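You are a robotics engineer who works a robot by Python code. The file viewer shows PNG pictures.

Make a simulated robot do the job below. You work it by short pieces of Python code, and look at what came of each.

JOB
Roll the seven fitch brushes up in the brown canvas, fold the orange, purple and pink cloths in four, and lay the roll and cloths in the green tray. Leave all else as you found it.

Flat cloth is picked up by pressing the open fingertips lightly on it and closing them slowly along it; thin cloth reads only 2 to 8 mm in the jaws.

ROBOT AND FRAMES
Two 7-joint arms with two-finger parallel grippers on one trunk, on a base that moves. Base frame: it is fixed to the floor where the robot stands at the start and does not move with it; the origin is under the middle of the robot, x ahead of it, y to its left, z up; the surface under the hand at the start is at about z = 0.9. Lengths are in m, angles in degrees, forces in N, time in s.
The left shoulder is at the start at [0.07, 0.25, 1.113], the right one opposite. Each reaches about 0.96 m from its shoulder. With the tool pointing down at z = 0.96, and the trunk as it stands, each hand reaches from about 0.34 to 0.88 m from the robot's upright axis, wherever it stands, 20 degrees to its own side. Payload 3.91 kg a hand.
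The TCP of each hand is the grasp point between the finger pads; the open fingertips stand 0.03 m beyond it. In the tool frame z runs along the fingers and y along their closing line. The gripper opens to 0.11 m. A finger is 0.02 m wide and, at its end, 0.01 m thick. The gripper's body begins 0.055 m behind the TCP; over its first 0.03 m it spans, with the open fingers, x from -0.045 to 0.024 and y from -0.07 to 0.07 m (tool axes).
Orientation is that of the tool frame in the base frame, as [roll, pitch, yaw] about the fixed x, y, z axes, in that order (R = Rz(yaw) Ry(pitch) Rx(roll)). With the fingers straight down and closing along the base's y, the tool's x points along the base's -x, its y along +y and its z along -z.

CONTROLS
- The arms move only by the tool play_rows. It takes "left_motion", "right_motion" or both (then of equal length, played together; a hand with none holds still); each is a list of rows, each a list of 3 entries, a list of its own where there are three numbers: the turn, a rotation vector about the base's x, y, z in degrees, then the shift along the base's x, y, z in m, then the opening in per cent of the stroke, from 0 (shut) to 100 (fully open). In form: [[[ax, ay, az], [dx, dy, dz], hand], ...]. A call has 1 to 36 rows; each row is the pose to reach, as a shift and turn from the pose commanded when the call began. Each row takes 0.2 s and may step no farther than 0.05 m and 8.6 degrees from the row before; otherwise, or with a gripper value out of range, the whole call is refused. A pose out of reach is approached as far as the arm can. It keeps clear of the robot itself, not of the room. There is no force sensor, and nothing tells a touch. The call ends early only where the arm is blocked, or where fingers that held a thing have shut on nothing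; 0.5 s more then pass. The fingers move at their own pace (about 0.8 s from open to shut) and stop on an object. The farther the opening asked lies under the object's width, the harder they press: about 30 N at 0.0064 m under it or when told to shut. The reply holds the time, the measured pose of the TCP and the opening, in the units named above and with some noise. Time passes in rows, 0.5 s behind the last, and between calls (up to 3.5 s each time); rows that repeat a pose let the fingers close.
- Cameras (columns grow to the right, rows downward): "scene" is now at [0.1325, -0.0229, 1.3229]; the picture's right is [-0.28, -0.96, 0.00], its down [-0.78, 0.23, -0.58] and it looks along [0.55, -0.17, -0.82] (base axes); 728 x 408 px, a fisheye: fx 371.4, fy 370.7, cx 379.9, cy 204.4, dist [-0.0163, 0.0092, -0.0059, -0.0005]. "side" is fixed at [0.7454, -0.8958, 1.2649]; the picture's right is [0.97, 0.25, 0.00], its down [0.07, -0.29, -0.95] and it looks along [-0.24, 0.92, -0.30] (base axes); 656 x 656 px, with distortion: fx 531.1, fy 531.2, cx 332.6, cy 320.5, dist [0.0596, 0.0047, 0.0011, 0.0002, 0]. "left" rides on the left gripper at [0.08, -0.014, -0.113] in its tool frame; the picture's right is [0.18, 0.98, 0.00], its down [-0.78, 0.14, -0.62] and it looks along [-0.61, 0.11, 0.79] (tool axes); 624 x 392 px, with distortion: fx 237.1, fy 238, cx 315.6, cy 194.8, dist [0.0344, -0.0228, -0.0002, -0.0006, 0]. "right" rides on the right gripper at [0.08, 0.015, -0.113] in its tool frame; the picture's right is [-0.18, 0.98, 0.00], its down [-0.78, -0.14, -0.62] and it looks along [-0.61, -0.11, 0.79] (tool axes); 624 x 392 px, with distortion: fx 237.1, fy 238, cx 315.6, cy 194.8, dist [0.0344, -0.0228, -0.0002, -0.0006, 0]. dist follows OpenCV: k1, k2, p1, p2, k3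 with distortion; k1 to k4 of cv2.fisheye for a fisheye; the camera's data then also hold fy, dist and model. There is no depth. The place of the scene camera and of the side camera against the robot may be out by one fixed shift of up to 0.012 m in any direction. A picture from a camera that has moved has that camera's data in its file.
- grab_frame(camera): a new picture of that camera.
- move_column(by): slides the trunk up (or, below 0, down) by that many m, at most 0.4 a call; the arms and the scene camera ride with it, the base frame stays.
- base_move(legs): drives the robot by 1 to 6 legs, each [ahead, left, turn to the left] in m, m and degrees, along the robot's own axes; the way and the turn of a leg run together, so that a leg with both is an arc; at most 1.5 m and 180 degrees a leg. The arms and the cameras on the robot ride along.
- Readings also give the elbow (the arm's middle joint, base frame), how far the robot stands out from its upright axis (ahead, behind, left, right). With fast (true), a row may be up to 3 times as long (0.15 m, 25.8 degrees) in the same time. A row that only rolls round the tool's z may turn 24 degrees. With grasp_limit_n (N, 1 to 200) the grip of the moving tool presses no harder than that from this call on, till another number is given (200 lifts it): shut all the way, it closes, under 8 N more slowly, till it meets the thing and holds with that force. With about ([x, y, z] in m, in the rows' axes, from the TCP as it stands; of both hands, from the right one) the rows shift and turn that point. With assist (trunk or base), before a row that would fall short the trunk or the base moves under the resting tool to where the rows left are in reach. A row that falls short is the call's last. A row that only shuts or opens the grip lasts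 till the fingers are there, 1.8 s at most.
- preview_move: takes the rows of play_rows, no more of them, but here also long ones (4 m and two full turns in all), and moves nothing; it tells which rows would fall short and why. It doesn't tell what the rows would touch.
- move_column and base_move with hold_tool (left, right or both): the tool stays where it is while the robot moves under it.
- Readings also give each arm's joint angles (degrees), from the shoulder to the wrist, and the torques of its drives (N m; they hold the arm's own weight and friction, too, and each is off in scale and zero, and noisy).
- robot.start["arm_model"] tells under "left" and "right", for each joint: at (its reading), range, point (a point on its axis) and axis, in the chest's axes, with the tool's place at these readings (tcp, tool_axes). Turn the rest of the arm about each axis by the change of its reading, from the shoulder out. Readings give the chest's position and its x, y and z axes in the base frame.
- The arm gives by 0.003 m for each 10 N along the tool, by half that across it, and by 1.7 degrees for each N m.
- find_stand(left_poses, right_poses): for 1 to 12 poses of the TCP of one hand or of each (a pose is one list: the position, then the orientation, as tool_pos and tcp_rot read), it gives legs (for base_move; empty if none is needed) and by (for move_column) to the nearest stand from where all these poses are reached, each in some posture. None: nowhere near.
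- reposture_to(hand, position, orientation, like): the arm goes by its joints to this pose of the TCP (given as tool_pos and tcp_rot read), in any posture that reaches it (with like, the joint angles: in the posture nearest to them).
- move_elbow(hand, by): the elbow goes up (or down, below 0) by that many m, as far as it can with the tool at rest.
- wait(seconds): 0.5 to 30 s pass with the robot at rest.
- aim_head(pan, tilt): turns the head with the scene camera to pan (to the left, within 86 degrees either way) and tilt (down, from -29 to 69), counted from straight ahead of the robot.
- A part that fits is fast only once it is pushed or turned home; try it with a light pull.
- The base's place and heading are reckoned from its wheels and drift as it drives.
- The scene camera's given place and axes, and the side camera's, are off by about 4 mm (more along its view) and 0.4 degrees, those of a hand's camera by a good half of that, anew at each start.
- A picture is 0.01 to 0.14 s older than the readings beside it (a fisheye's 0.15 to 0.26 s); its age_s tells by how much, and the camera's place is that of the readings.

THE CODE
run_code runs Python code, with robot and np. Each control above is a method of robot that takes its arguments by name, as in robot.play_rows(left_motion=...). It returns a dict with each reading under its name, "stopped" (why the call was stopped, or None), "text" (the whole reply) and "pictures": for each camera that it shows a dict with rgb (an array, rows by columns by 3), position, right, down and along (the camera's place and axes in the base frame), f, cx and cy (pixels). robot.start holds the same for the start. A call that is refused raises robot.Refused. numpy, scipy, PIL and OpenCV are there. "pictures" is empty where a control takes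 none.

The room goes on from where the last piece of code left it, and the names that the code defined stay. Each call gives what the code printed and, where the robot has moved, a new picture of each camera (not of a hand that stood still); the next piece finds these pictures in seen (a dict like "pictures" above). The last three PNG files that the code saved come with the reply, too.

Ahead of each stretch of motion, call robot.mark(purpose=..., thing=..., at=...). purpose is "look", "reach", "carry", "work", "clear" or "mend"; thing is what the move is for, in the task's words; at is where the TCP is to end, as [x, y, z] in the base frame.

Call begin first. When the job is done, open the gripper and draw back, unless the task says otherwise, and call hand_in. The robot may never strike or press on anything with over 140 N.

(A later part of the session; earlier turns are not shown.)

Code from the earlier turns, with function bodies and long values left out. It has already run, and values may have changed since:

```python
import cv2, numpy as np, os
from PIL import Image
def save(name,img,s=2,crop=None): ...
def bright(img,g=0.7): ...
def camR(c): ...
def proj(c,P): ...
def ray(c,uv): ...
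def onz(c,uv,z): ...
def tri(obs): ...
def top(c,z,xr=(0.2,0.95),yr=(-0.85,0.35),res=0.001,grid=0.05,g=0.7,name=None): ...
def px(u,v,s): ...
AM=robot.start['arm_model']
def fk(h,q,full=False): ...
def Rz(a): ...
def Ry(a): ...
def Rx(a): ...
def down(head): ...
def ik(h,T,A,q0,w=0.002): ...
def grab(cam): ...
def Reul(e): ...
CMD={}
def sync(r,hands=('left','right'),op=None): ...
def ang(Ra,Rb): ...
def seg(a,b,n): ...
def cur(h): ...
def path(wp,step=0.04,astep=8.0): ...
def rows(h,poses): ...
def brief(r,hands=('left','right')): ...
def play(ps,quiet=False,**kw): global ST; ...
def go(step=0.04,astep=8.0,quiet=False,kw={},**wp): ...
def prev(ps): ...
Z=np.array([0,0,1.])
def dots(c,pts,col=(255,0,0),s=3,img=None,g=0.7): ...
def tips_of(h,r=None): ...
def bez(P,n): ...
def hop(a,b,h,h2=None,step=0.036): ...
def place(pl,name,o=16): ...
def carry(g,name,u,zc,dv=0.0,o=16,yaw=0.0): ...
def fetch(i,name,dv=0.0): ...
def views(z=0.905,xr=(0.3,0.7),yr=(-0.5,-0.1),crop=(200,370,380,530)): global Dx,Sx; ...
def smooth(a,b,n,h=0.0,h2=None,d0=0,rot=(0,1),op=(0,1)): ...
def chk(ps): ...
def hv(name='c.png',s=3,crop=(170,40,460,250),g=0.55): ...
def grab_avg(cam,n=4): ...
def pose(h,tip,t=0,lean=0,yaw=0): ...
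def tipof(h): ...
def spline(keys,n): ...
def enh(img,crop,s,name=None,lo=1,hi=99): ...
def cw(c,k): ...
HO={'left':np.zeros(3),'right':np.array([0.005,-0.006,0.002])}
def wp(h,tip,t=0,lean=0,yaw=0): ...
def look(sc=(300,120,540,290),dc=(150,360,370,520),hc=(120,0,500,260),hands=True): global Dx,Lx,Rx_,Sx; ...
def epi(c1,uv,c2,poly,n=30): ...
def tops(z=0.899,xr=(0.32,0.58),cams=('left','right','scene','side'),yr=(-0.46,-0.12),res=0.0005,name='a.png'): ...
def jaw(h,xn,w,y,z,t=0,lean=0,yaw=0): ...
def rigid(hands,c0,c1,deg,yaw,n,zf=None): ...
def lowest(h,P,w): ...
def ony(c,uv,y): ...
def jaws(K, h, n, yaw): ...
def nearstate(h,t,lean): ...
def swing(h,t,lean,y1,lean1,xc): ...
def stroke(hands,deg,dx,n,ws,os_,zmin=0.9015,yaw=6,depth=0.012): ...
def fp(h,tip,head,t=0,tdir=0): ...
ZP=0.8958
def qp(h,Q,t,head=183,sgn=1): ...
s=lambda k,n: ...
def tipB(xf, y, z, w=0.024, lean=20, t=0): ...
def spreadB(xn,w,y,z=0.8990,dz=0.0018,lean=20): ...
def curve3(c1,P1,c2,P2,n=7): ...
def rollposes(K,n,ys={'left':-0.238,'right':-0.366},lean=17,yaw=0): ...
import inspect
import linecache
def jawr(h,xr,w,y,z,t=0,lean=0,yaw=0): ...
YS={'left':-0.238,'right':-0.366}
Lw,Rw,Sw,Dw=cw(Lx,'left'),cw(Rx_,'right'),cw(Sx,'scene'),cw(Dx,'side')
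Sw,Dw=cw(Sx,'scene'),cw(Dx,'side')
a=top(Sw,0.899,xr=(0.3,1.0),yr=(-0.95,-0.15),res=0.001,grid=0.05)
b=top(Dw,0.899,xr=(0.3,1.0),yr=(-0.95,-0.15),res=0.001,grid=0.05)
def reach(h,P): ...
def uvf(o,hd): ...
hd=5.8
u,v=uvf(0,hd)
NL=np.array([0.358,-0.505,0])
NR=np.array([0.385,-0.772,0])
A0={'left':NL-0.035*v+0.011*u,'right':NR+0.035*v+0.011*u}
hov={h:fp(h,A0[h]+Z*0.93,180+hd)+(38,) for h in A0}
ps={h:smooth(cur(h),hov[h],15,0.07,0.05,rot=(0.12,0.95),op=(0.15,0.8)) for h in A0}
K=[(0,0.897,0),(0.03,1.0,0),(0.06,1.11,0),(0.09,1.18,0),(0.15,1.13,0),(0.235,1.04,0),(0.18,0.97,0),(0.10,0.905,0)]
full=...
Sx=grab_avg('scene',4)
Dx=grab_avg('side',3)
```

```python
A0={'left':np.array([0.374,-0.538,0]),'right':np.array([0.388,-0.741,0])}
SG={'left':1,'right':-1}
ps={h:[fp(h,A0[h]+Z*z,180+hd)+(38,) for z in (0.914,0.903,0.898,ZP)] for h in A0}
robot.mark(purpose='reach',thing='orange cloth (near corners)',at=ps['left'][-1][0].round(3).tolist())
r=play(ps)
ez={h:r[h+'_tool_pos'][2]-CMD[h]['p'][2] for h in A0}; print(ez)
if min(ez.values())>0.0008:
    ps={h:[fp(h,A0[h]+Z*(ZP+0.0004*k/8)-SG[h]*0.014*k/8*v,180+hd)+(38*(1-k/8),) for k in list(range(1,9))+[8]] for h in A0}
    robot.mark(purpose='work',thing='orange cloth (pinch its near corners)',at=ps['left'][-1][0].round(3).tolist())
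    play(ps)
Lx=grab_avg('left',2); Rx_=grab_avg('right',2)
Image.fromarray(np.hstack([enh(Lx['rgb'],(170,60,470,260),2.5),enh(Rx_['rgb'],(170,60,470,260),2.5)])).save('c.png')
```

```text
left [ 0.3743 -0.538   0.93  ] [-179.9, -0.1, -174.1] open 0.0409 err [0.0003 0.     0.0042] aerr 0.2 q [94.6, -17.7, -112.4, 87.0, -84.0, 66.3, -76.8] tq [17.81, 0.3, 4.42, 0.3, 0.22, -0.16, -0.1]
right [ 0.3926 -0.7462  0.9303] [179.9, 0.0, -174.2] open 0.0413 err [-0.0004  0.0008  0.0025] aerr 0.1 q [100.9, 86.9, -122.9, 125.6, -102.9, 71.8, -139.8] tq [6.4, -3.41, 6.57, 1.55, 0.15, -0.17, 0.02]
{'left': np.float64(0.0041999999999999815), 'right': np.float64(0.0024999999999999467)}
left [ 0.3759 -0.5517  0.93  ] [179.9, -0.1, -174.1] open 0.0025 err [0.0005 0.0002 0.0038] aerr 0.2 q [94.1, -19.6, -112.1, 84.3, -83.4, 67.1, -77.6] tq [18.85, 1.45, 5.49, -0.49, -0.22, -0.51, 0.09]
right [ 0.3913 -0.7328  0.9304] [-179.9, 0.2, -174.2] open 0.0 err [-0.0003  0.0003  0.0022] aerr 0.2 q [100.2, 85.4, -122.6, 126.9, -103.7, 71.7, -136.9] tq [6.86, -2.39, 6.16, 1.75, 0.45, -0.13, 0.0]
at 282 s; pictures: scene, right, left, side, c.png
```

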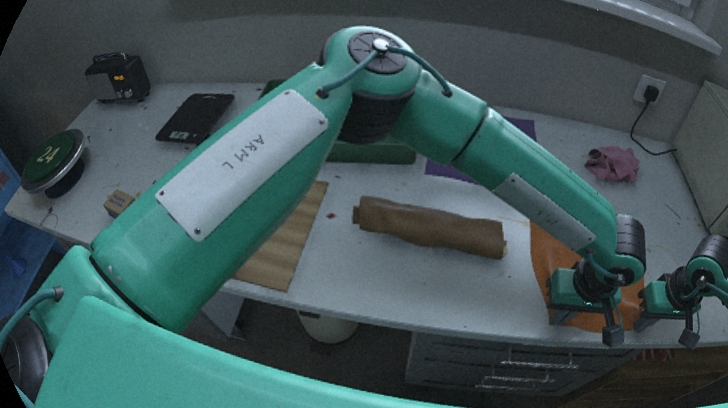

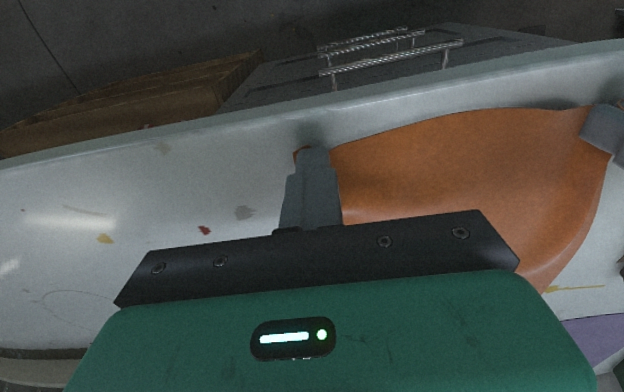

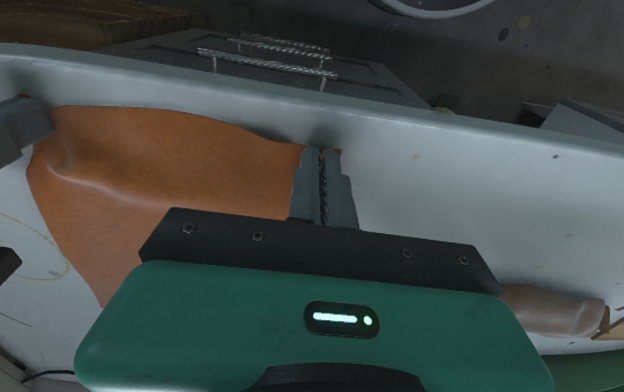

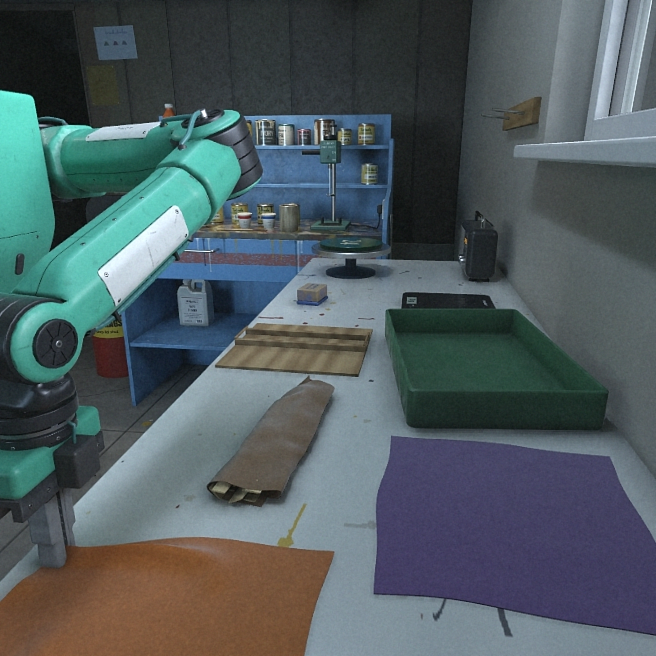

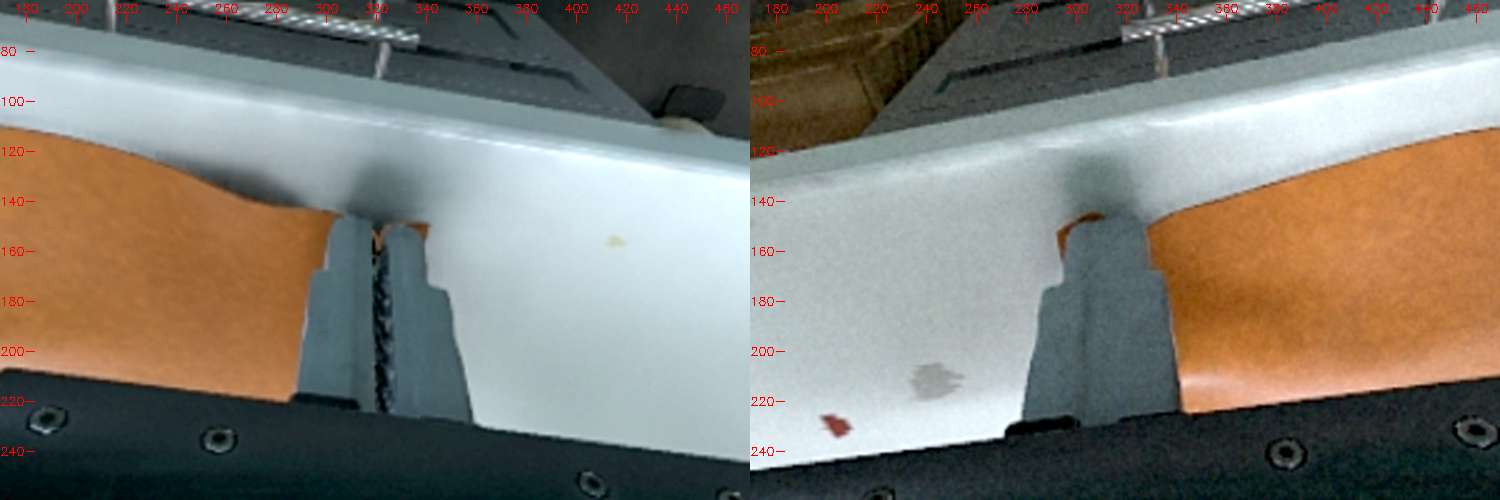

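```python
c=tipof('right')-HO['right']; c[2]=0
B=[fp('right',c+v*dv+Z*z,180+hd)+(o,) for dv,z,o in((0,0.902,0),(0.002,0.909,14),(0.006,0.914,32),(0.010,0.914,48),(0.012,0.912,58))]
robot.mark(purpose='mend',thing='orange cloth (right corner, pinch missed)',at=B[-1][0].round(3).tolist())
play({'right':B})
Sx=grab_avg('scene',4); Dx=grab_avg('side',3); Lx=grab_avg('left',3); Rx_=grab_avg('right',3)
tops(z=0.899,xr=(0.33,0.50),yr=(-0.82,-0.50),res=0.0004,cams=('left','right'),name='a.png')
```

```text
right [ 0.3899 -0.7206  0.9444] [-180.0, 0.2, -174.2] open 0.0634 err [-0.0005  0.0005  0.0004] aerr 0.2 q [100.8, 84.8, -120.9, 128.6, -102.5, 73.6, -135.1] tq [8.16, -3.46, 7.94, 1.43, 0.23, -0.2, -0.07]
at 283 s; pictures: scene, right, side, a.png
```

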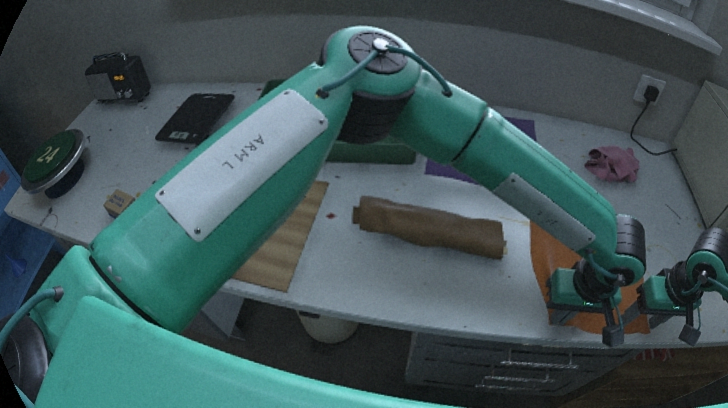

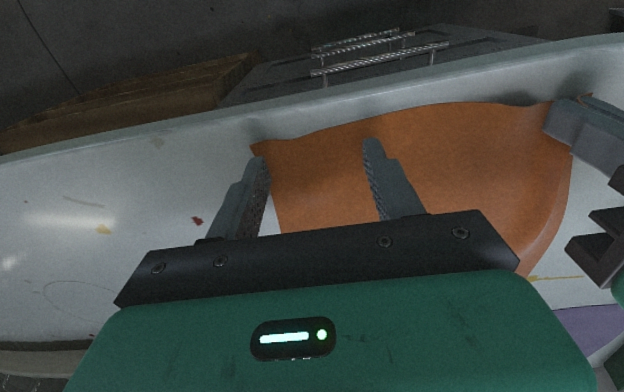

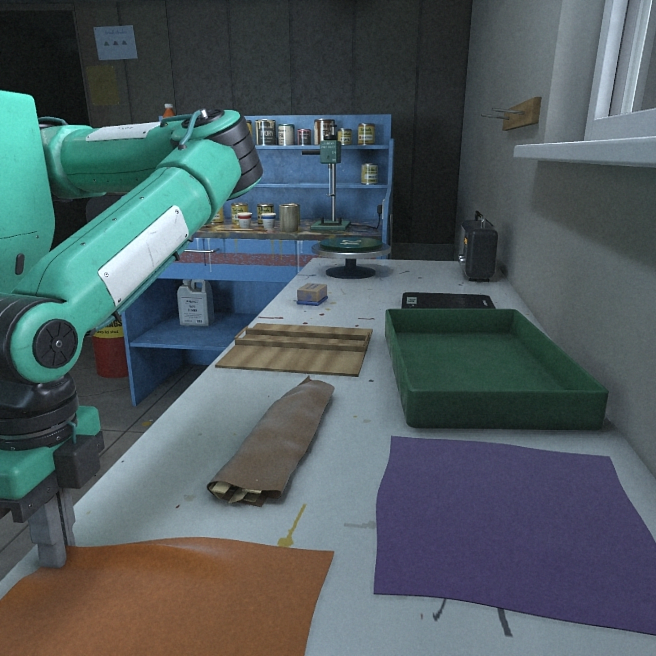

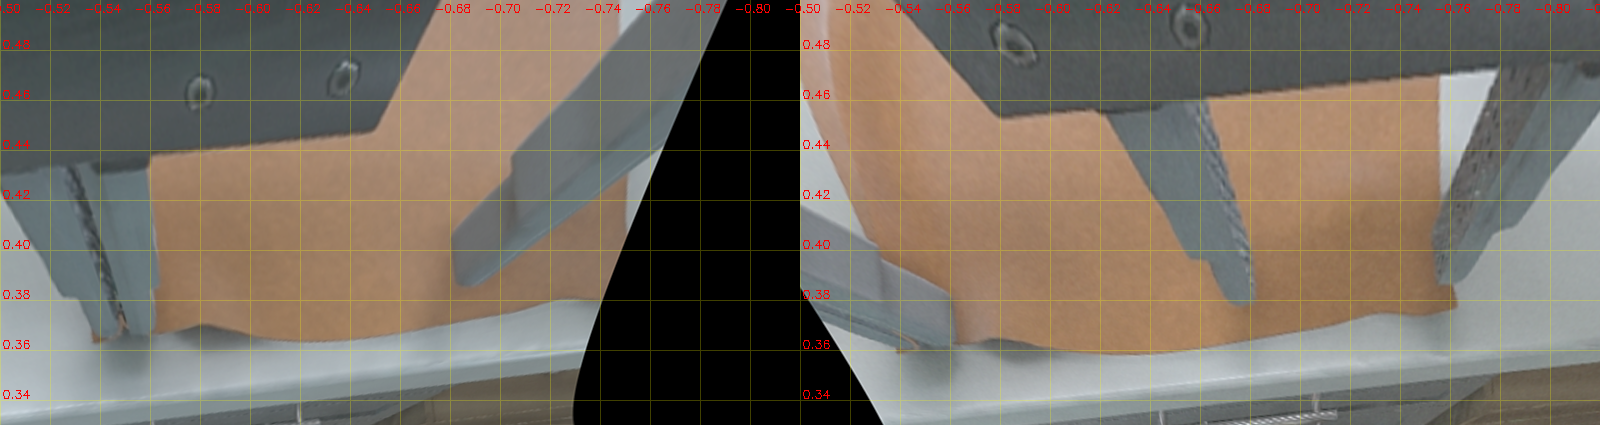

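```python
a=np.array([0.3825,-0.7215,0]); o0=51
B=[fp('right',a+Z*z,180+hd)+(o,) for z,o in ((0.904,52),(0.898,o0),(ZP-0.0006,o0),(ZP-0.0006,o0))]
B+=[fp('right',a+Z*(ZP-0.0006+0.0006*k/10)+0.018*k/10*v,180+hd)+(o0*(1-k/10),) for k in list(range(1,11))+[10]]
robot.mark(purpose='mend',thing='orange cloth (pinch its right corner)',at=B[-1][0].round(3).tolist())
play({'right':B})
Lx=grab_avg('left',2); Rx_=grab_avg('right',2)
Image.fromarray(np.hstack([enh(Lx['rgb'],(0,60,400,260),2),enh(Rx_['rgb'],(220,60,620,260),2)])).save('c.png')
```

```text
right [ 0.3852 -0.7092  0.9306] [-180.0, 0.3, -174.2] open 0.0031 err [-0.0005  0.0004  0.0028] aerr 0.3 q [98.2, 83.1, -121.2, 129.3, -104.8, 71.5, -132.2] tq [7.13, -2.19, 6.15, 2.0, 0.28, -0.06, -0.03]
at 287 s; pictures: scene, right, side, c.png
```

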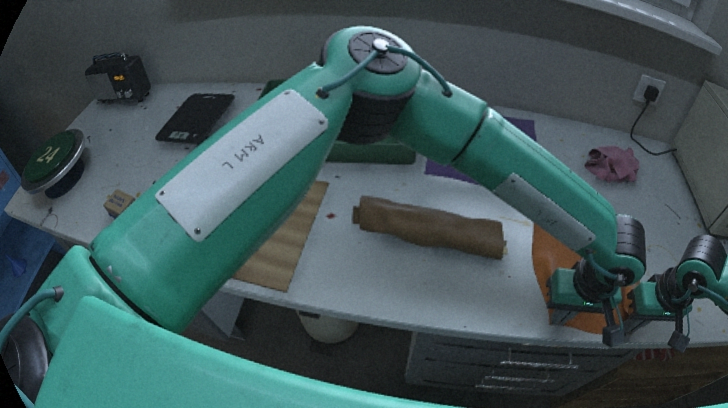

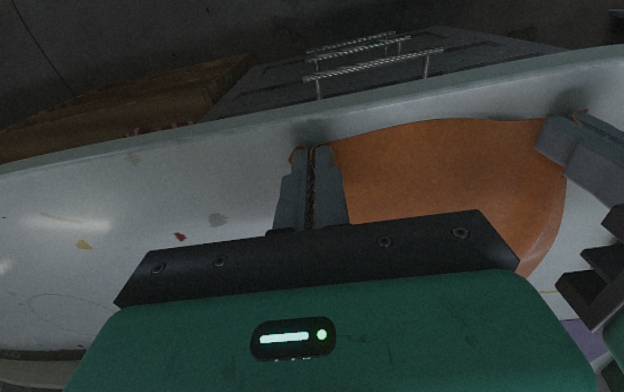

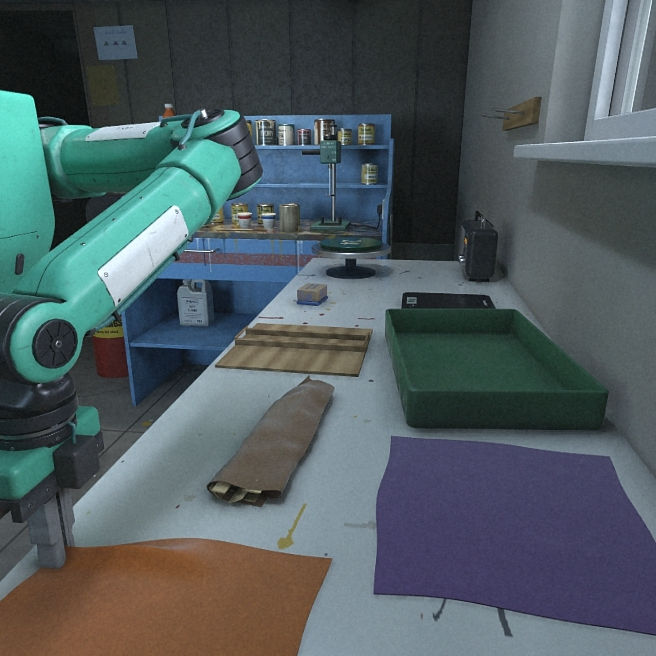

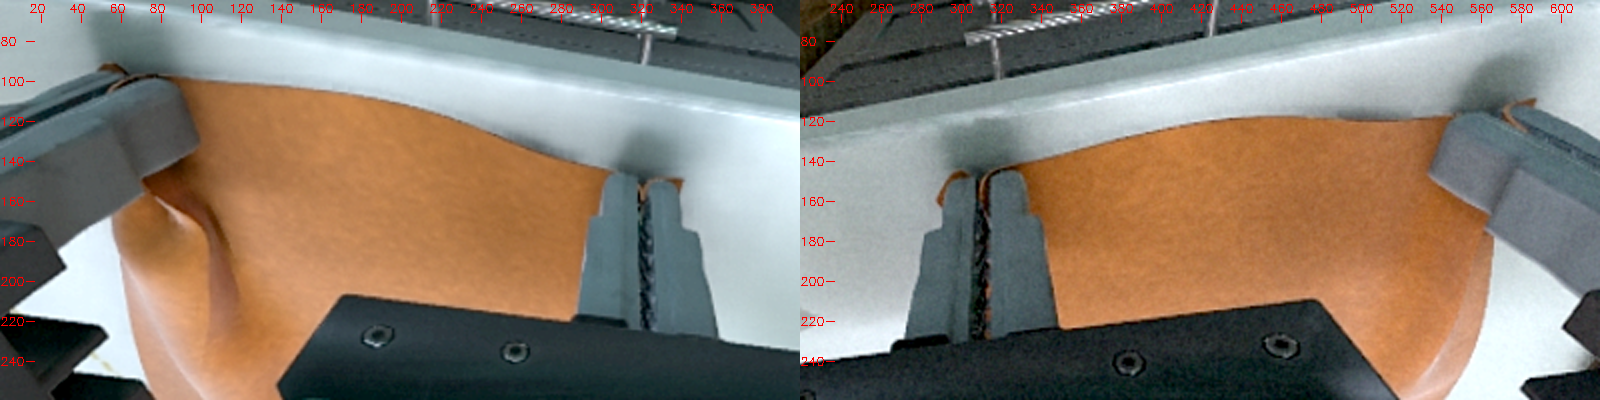

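```python
G0={h:(tipof(h)-HO[h])*[1,1,0] for h in YS}; print(G0)
def two(K,n,G,head,o=0,tdir=None):
    """K rows: du, dv, z, tilt, extra half gap"""
    uu,vv=uvf(0,head-180)
    return {h:[fp(h,G[h]+k[0]*uu+(k[1]+SG[h]*k[4])*vv+Z*k[2],head,k[3],head-180)+(o,) for k in spline(K,n)] for h in G}
K=[(0,0,0.897,0,0),(0.010,0.004,0.95,0,0.001),(0.022,0.008,1.03,-4,0.002),(0.020,0.010,1.11,-8,0.002),(0.012,0.010,1.168,-10,0.002)]
ps=two(K,11,G0,180+hd); chk(ps); r=prev(ps)
if 'every row' in r['text']:
    robot.mark(purpose='work',thing='orange cloth (fold in half)',at=ps['left'][-1][0].round(3).tolist())
    play(ps)
```

```text
{'left': array([ 0.3754, -0.5519,  0.    ]), 'right': array([ 0.3807, -0.7036,  0.    ])}
left 11 max step 0.031 max turn 1.9
right 11 max step 0.031 max turn 1.9
every row is in reach
left [ 0.3913 -0.5388  1.1986] [-179.4, -10.0, -174.1] open 0.0025 err [-0.     -0.0005  0.0011] aerr 0.6 q [110.1, -12.3, -88.7, 79.5, -60.4, 89.4, -87.2] tq [20.99, 7.87, 6.57, -2.02, 0.32, 1.51, -0.03]
right [ 0.4017 -0.6979  1.2005] [179.6, -9.9, -174.2] open 0.0031 err [-0.0003  0.002   0.001 ] aerr 0.4 q [124.4, 76.0, -104.1, 121.0, -65.4, 108.8, -132.6] tq [10.2, -8.04, 8.22, -3.15, -0.63, 1.25, -0.06]
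at 290 s; pictures: scene, right, left, side
```

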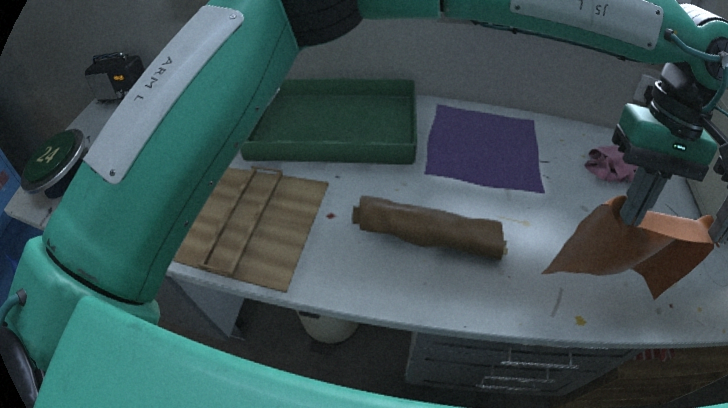

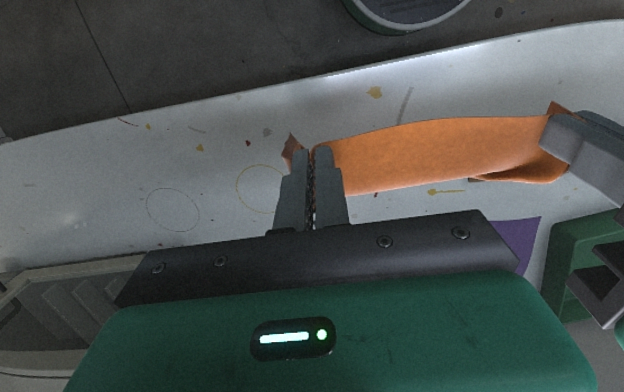

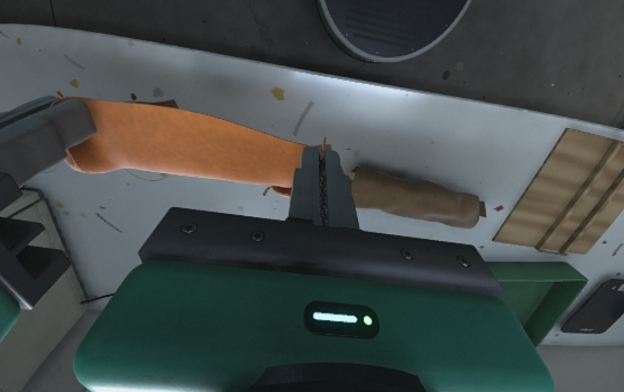

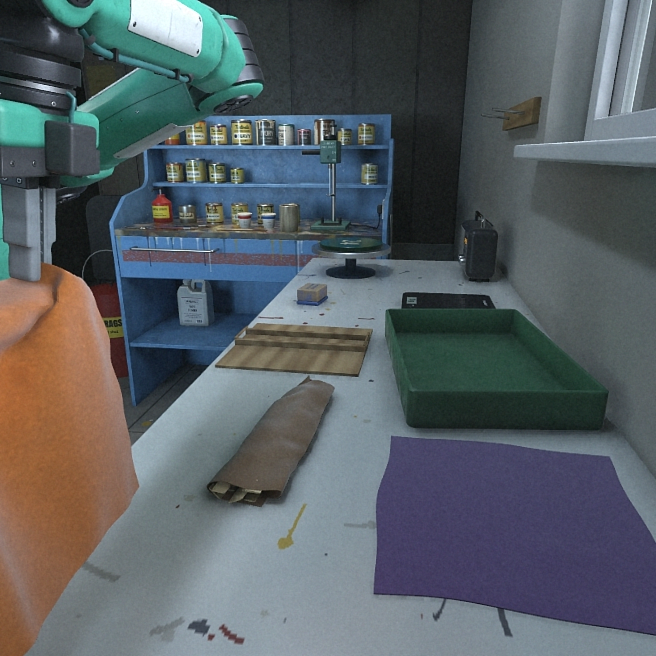

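```python
def G4(n=3):
    global Sx,Dx,Lx,Rx_,Lw,Rw,Sw,Dw
    Sx=grab_avg('scene',n+1); Dx=grab_avg('side',n); Lx=grab_avg('left',n); Rx_=grab_avg('right',n)
    Lw,Rw,Sw,Dw=cw(Lx,'left'),cw(Rx_,'right'),cw(Sx,'scene'),cw(Dx,'side')
G4()
print(tri([(Sw,(541,274)),(Dw,(138,489))]), tri([(Sw,(654,299)),(Rw,(290,133))]))
print(curve3(Sw,[(541,274),(570,272),(600,275),(632,269)],Dw,[(138,489),(128,510),(100,541),(75,575),(48,610),(36,655)],2).round(3))
enh(Sx['rgb'],(520,170,728,320),5,'a.png')
```

```text
(array([ 0.4259, -0.4989,  0.9459]), [0.0013, 0.0013]) (array([ 0.4266, -0.7418,  0.9409]), [0.0019, 0.0019])
[[ 0.427 -0.498  0.946  3.014]
 [ 0.434 -0.524  0.947  0.235]
 [ 0.44  -0.551  0.951  0.268]
 [ 0.443 -0.58   0.952  0.303]
 [ 0.448 -0.612  0.951  0.33 ]
 [ 0.457 -0.643  0.958  0.335]
 [ 0.472 -0.681  0.957  6.939]]
at 294 s; pictures: a.png
```

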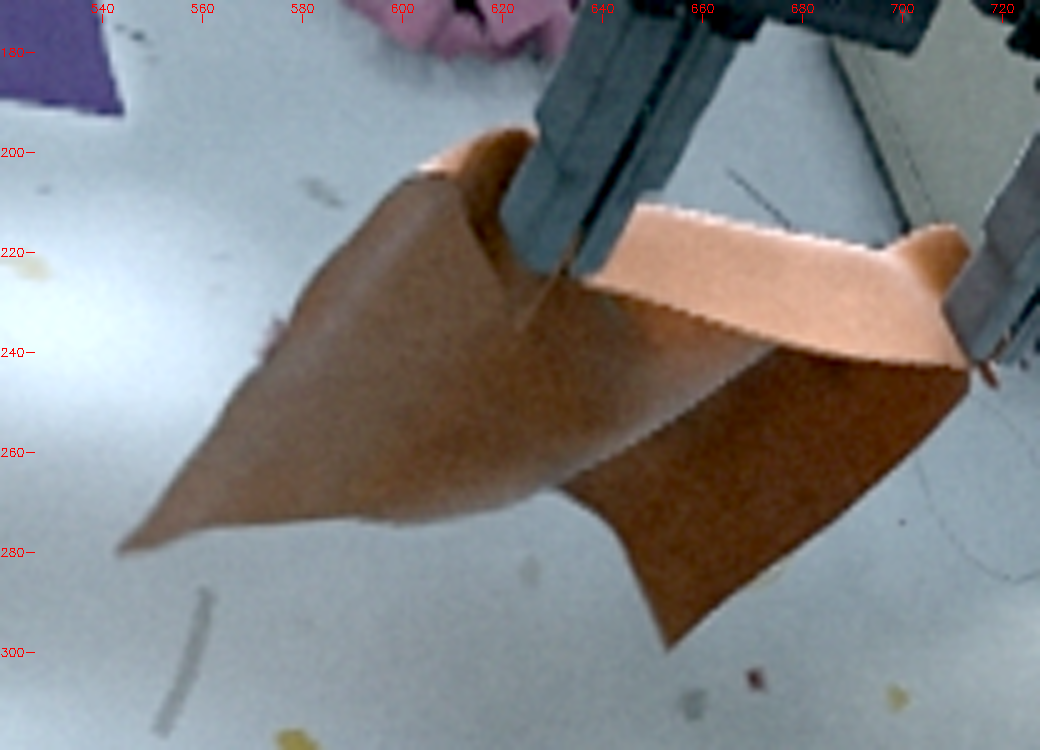

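```python
K=[(0.012,0.010,1.168,-10,0.002),(0.000,0.010,1.135,-10,0.002),(0.030,0.011,1.103,-10,0.002),(0.068,0.012,1.068,-10,0.002),(0.098,0.012,1.035,-10,0.002),(0.108,0.012,1.005,-8,0.002)]
ps=two(K,13,G0,180+hd); chk(ps); r=prev(ps)
if 'every row' in r['text']:
    robot.mark(purpose='work',thing='orange cloth (fold in half)',at=ps['left'][-1][0].round(3).tolist())
    play(ps)
G4(2); tops(z=0.90,xr=(0.34,0.64),yr=(-0.80,-0.44),res=0.0006,name='a.png')
```

```text
left 13 max step 0.021 max turn 1.1
right 13 max step 0.021 max turn 1.1
every row is in reach
left [ 0.4858 -0.5277  1.036 ] [-179.7, -8.2, -174.2] open 0.0025 err [ 0.0002 -0.001   0.0013] aerr 0.4 q [96.6, -14.0, -101.2, 68.7, -71.2, 81.4, -99.6] tq [23.82, 3.77, 6.83, -1.02, -0.11, 0.85, 0.06]
right [ 0.4965 -0.6868  1.0381] [179.8, -8.4, -174.1] open 0.0031 err [0.0002 0.0015 0.0014] aerr 0.5 q [106.1, 67.6, -111.9, 110.5, -81.3, 87.5, -139.7] tq [14.95, -2.05, 9.21, -1.37, -0.3, 0.72, 0.0]
at 298 s; pictures: scene, right, left, side, a.png
```

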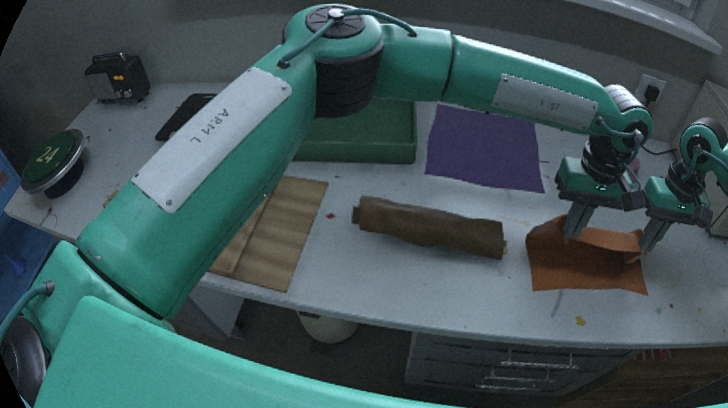

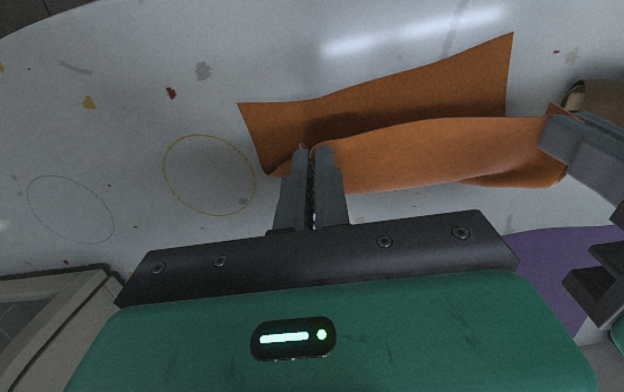

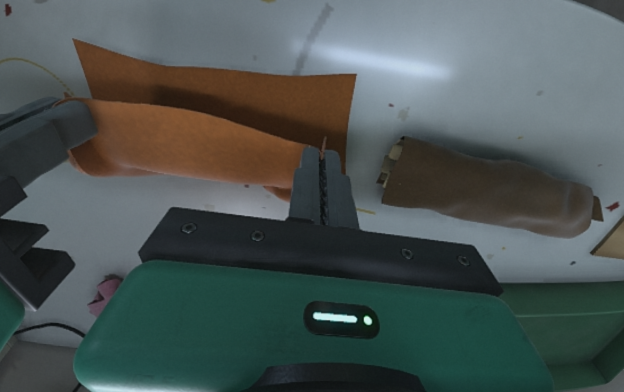

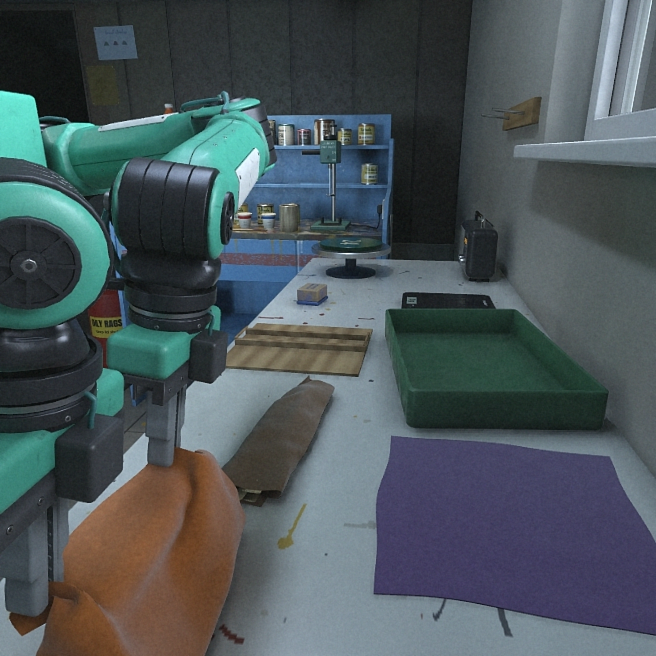

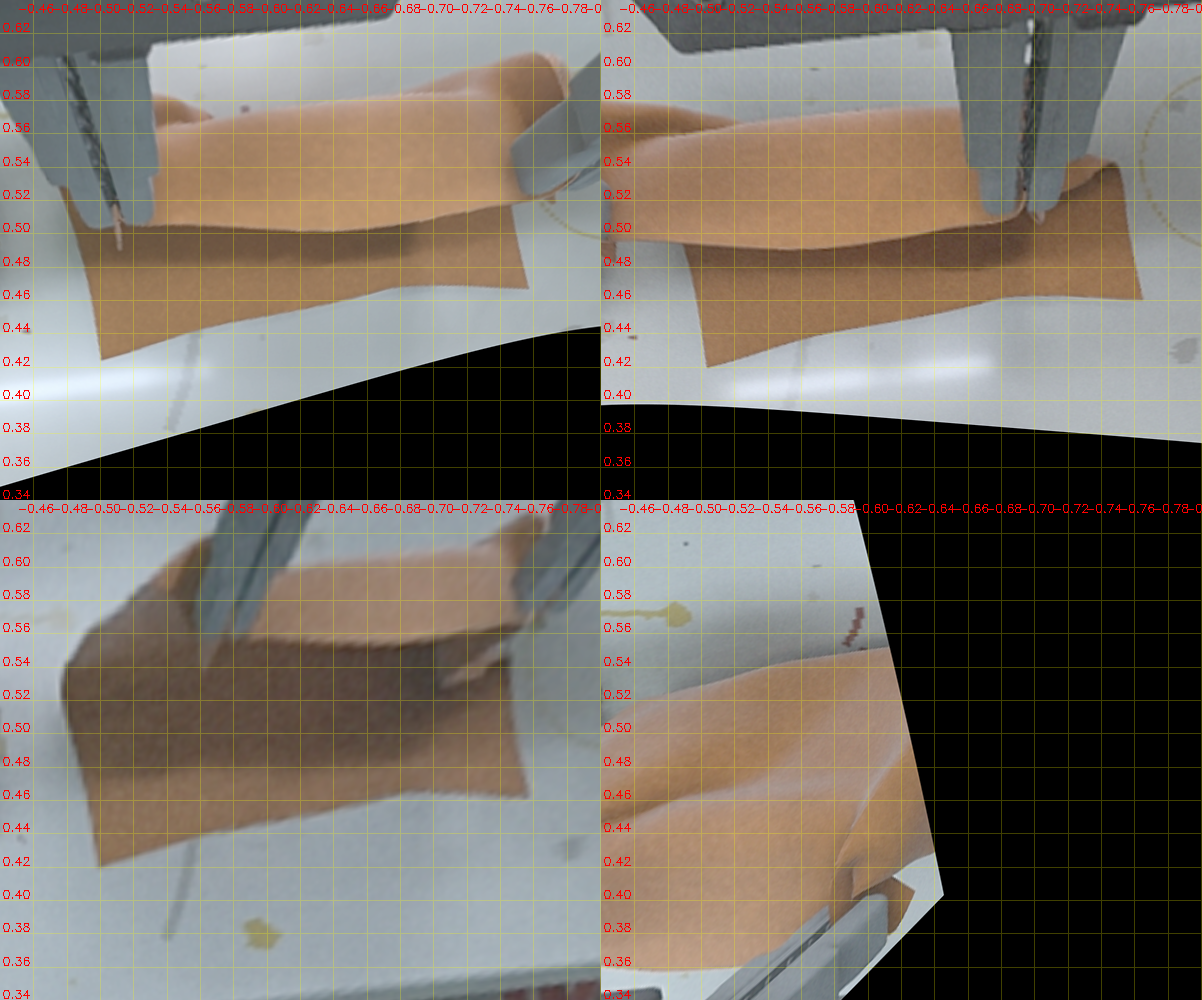

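```python
def to2(T,mid,n,head0,head1,t0,t1,o=0):
    """both hands from the present tips to T; mid rows: (share of the xy way, z)"""
    out={}
    for h in T:
        a=tipof(h)-HO[h]; K=[(0,a[2])]+list(mid)+[(1,T[h][2])]; out[h]=[]
        for i,k in enumerate(spline(K,n)):
            p=a+(T[h]-a)*k[0]; p[2]=k[1]; q=(i+1)/n; hh=head0+(head1-head0)*q
            out[h].append(fp(h,p,hh,t0+(t1-t0)*q,hh-180)+(o,))
    return out
T={'left':np.array([0.446,-0.549,0.9075]),'right':np.array([0.470,-0.699,0.9065])}
ps=to2(T,[(0.45,0.975),(0.8,0.945),(0.96,0.92)],9,180+hd,189,-8,0); chk(ps)
robot.mark(purpose='work',thing='orange cloth (fold in half)',at=ps['left'][-1][0].round(3).tolist())
play(ps)
G4(2); tops(z=0.902,xr=(0.38,0.66),yr=(-0.80,-0.44),res=0.0006,name='a.png')
```

```text
left 9 max step 0.016 max turn 1.0
right 9 max step 0.014 max turn 1.0
left [ 0.4456 -0.5503  0.9418] [-179.6, 0.0, -171.1] open 0.0025 err [-0.0004 -0.0013  0.0043] aerr 0.4 q [92.3, -18.1, -109.8, 74.4, -82.2, 70.4, -85.5] tq [19.45, 2.91, 3.82, -0.28, -0.02, 0.46, -0.04]
right [ 0.4745 -0.7053  0.939 ] [179.9, -0.3, -170.9] open 0.0031 err [-0.0005 -0.0003  0.0005] aerr 0.3 q [97.9, 72.6, -117.4, 115.3, -96.5, 71.2, -140.5] tq [12.77, -2.11, 9.0, 0.66, 0.17, -0.07, -0.05]
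at 300 s; pictures: scene, right, left, side, a.png
```

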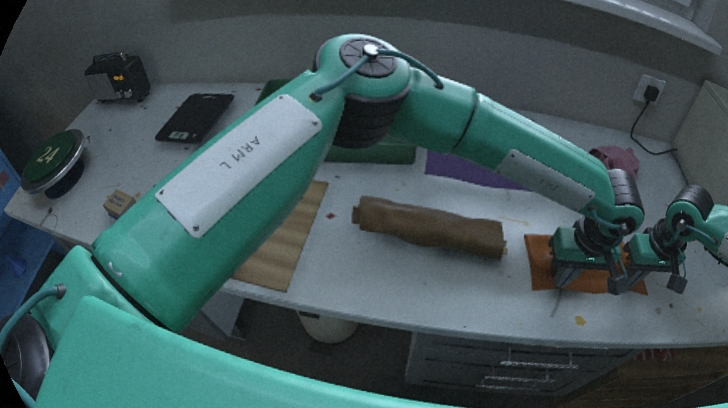

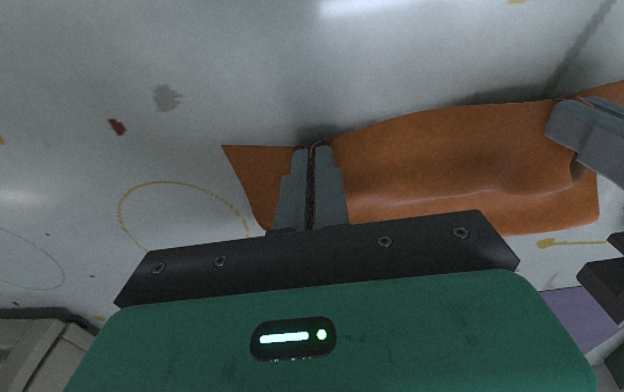

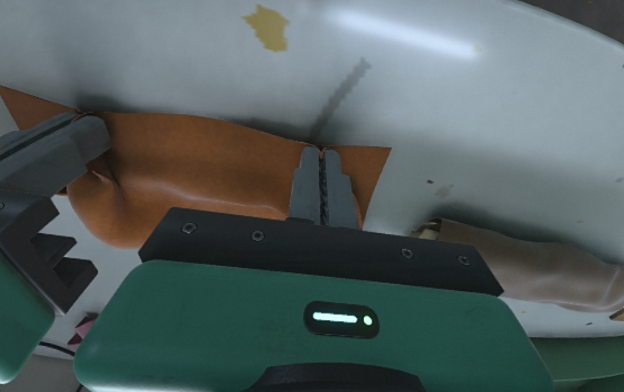

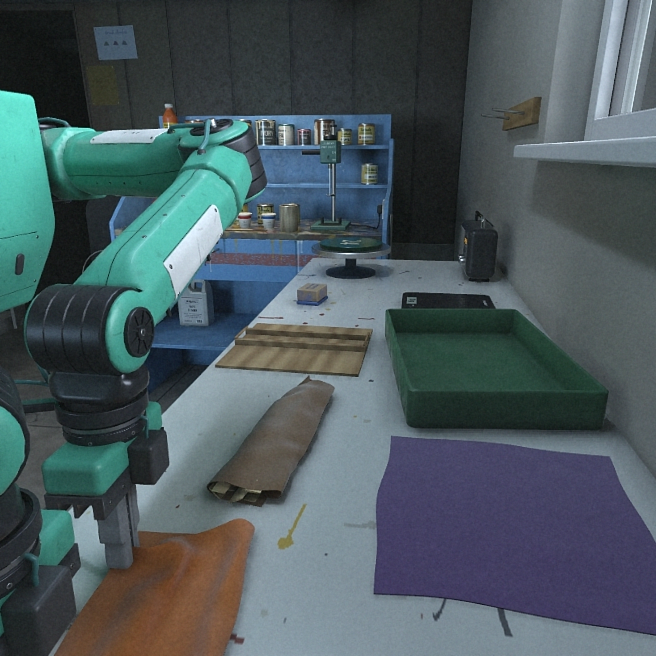

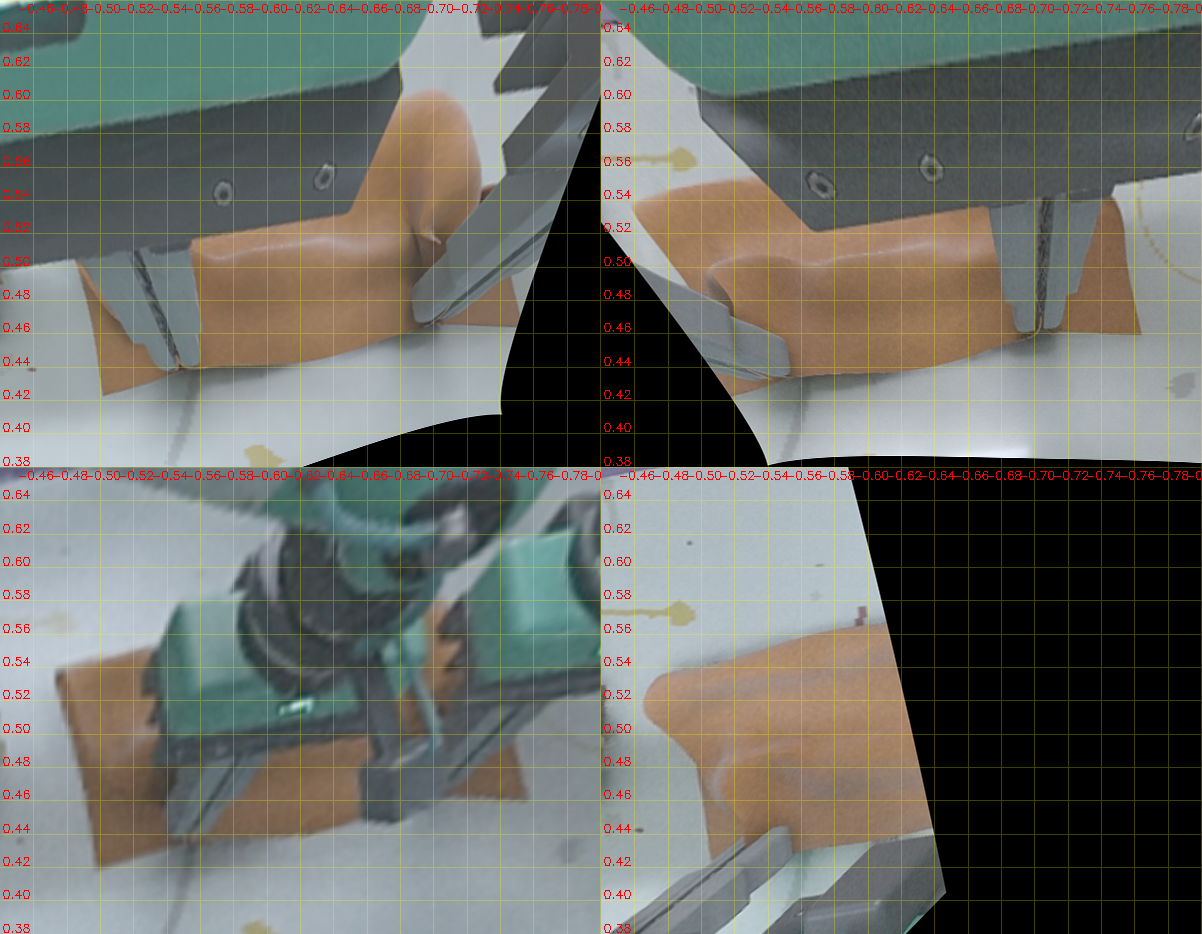

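```python
G1={h:T[h]*[1,1,0] for h in T}; u9,v9=uvf(0,9)
K=[(0.0,0.9075,0),(0.008,0.9085,16),(0.018,0.9095,36),(0.026,0.915,52),(0.030,0.945,54),(0.030,0.99,54)]
ps={h:[fp(h,G1[h]+SG[h]*k[0]*v9+Z*(k[1]-(0.0015 if h=='right' else 0)),189)+(k[2],) for k in spline(K,10)] for h in G1}; chk(ps)
robot.mark(purpose='clear',thing='orange cloth',at=ps['left'][-1][0].round(3).tolist())
play(ps)
G4(2); tops(z=0.902,xr=(0.38,0.66),yr=(-0.80,-0.44),res=0.0006,name='a.png')
```

```text
left 10 max step 0.025 max turn 0.0
right 10 max step 0.025 max turn 0.0
left [ 0.4418 -0.519   1.0202] [-179.8, -0.2, -171.1] open 0.0605 err [0.0005 0.0004 0.0002] aerr 0.3 q [100.2, -12.2, -105.0, 83.0, -77.7, 74.1, -84.2] tq [22.55, 2.69, 7.67, -1.96, 0.07, 0.1, -0.01]
right [ 0.48   -0.7347  1.0208] [-179.9, 0.1, -170.9] open 0.0601 err [ 0.0003 -0.0001  0.0003] aerr 0.2 q [106.9, 77.7, -114.0, 115.7, -90.3, 81.7, -146.4] tq [11.16, -4.91, 9.32, -0.08, 0.14, -0.13, -0.02]
at 302 s; pictures: scene, right, left, side, a.png
```

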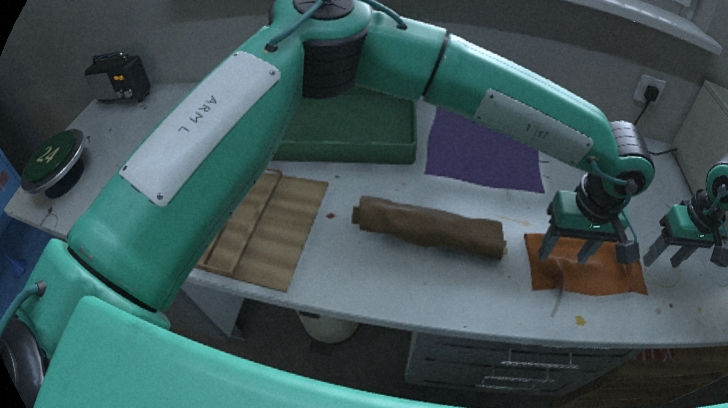

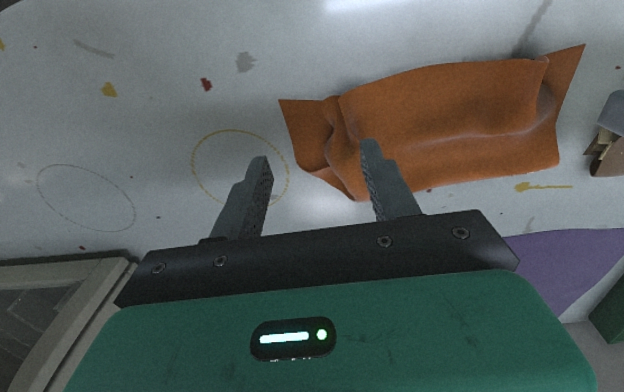

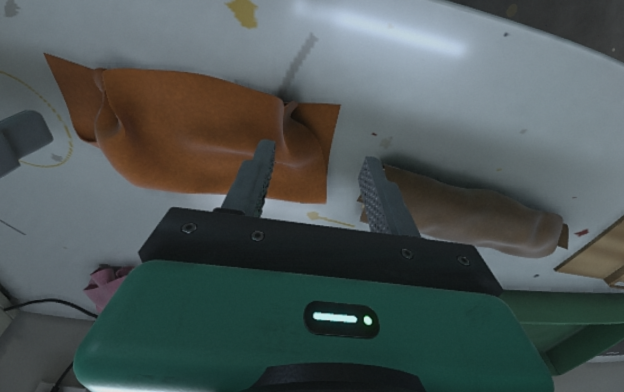

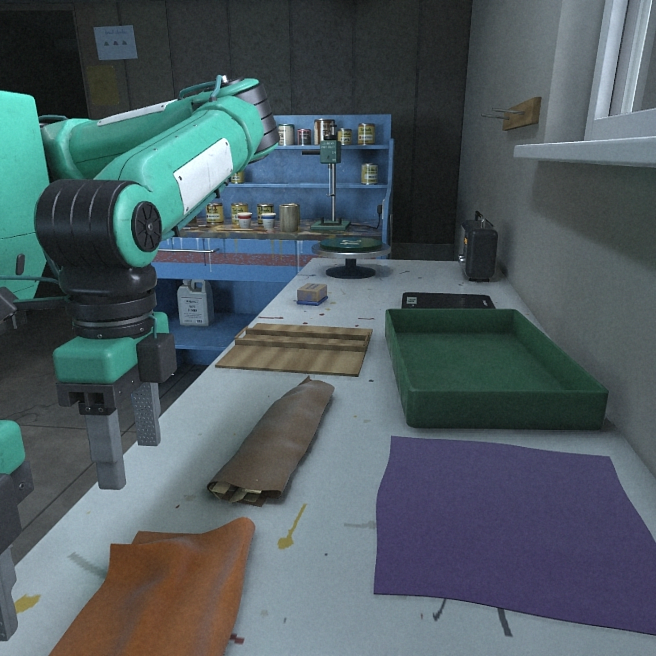

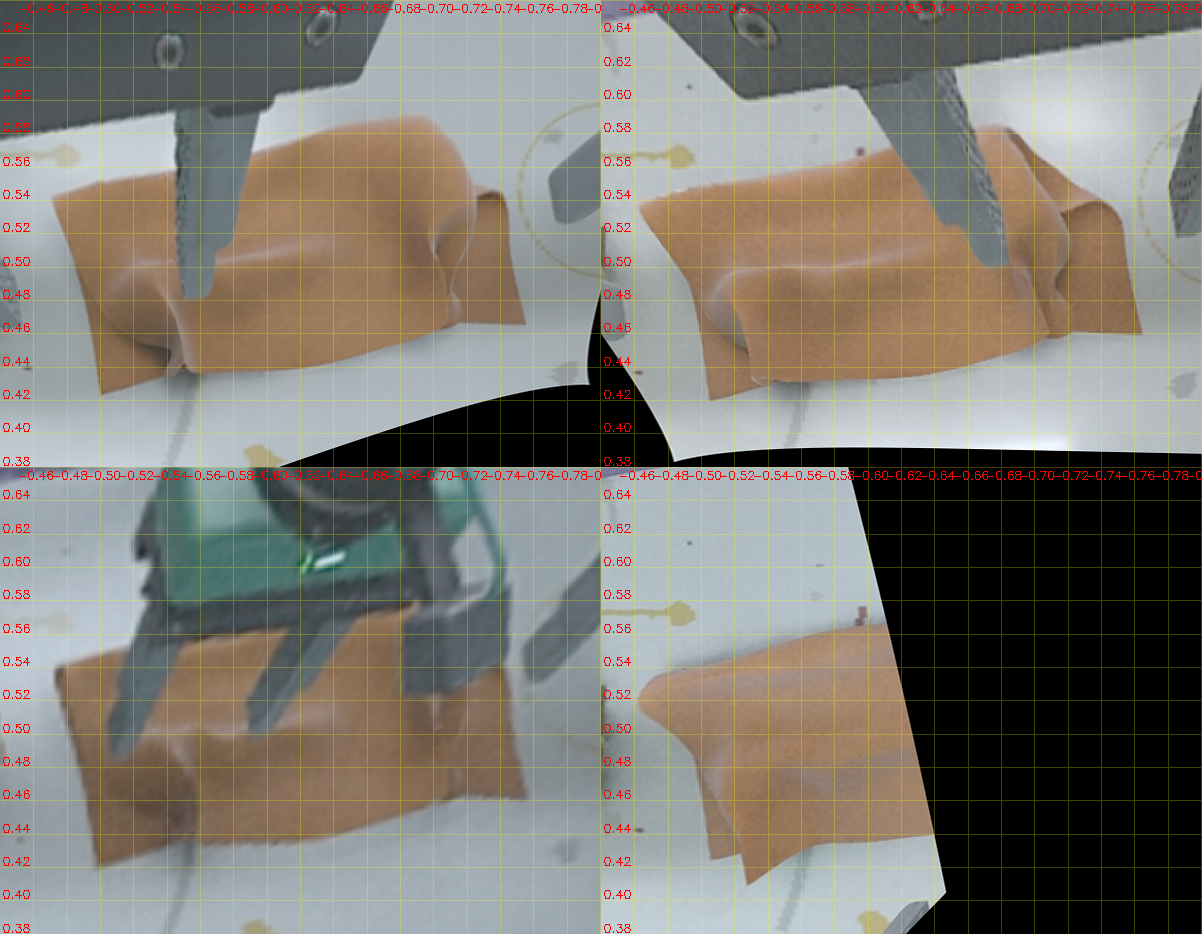

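```python
G4(8)
enh(Rx_['rgb'],(270,75,400,210),8,'a.png',hi=70)
Image.fromarray(np.hstack([enh(Lx['rgb'],(30,40,160,200),6,hi=60),enh(Lx['rgb'],(250,70,350,230),6,hi=60)])).save('b.png')
Image.fromarray(np.hstack([enh(Rx_['rgb'],(490,30,600,180),6,hi=60),enh(Dx['rgb'],(90,490,270,640),6,hi=60)[:, :900]])).save('c.png')
```

```text
at 302 s; pictures: a.png, b.png, c.png
```

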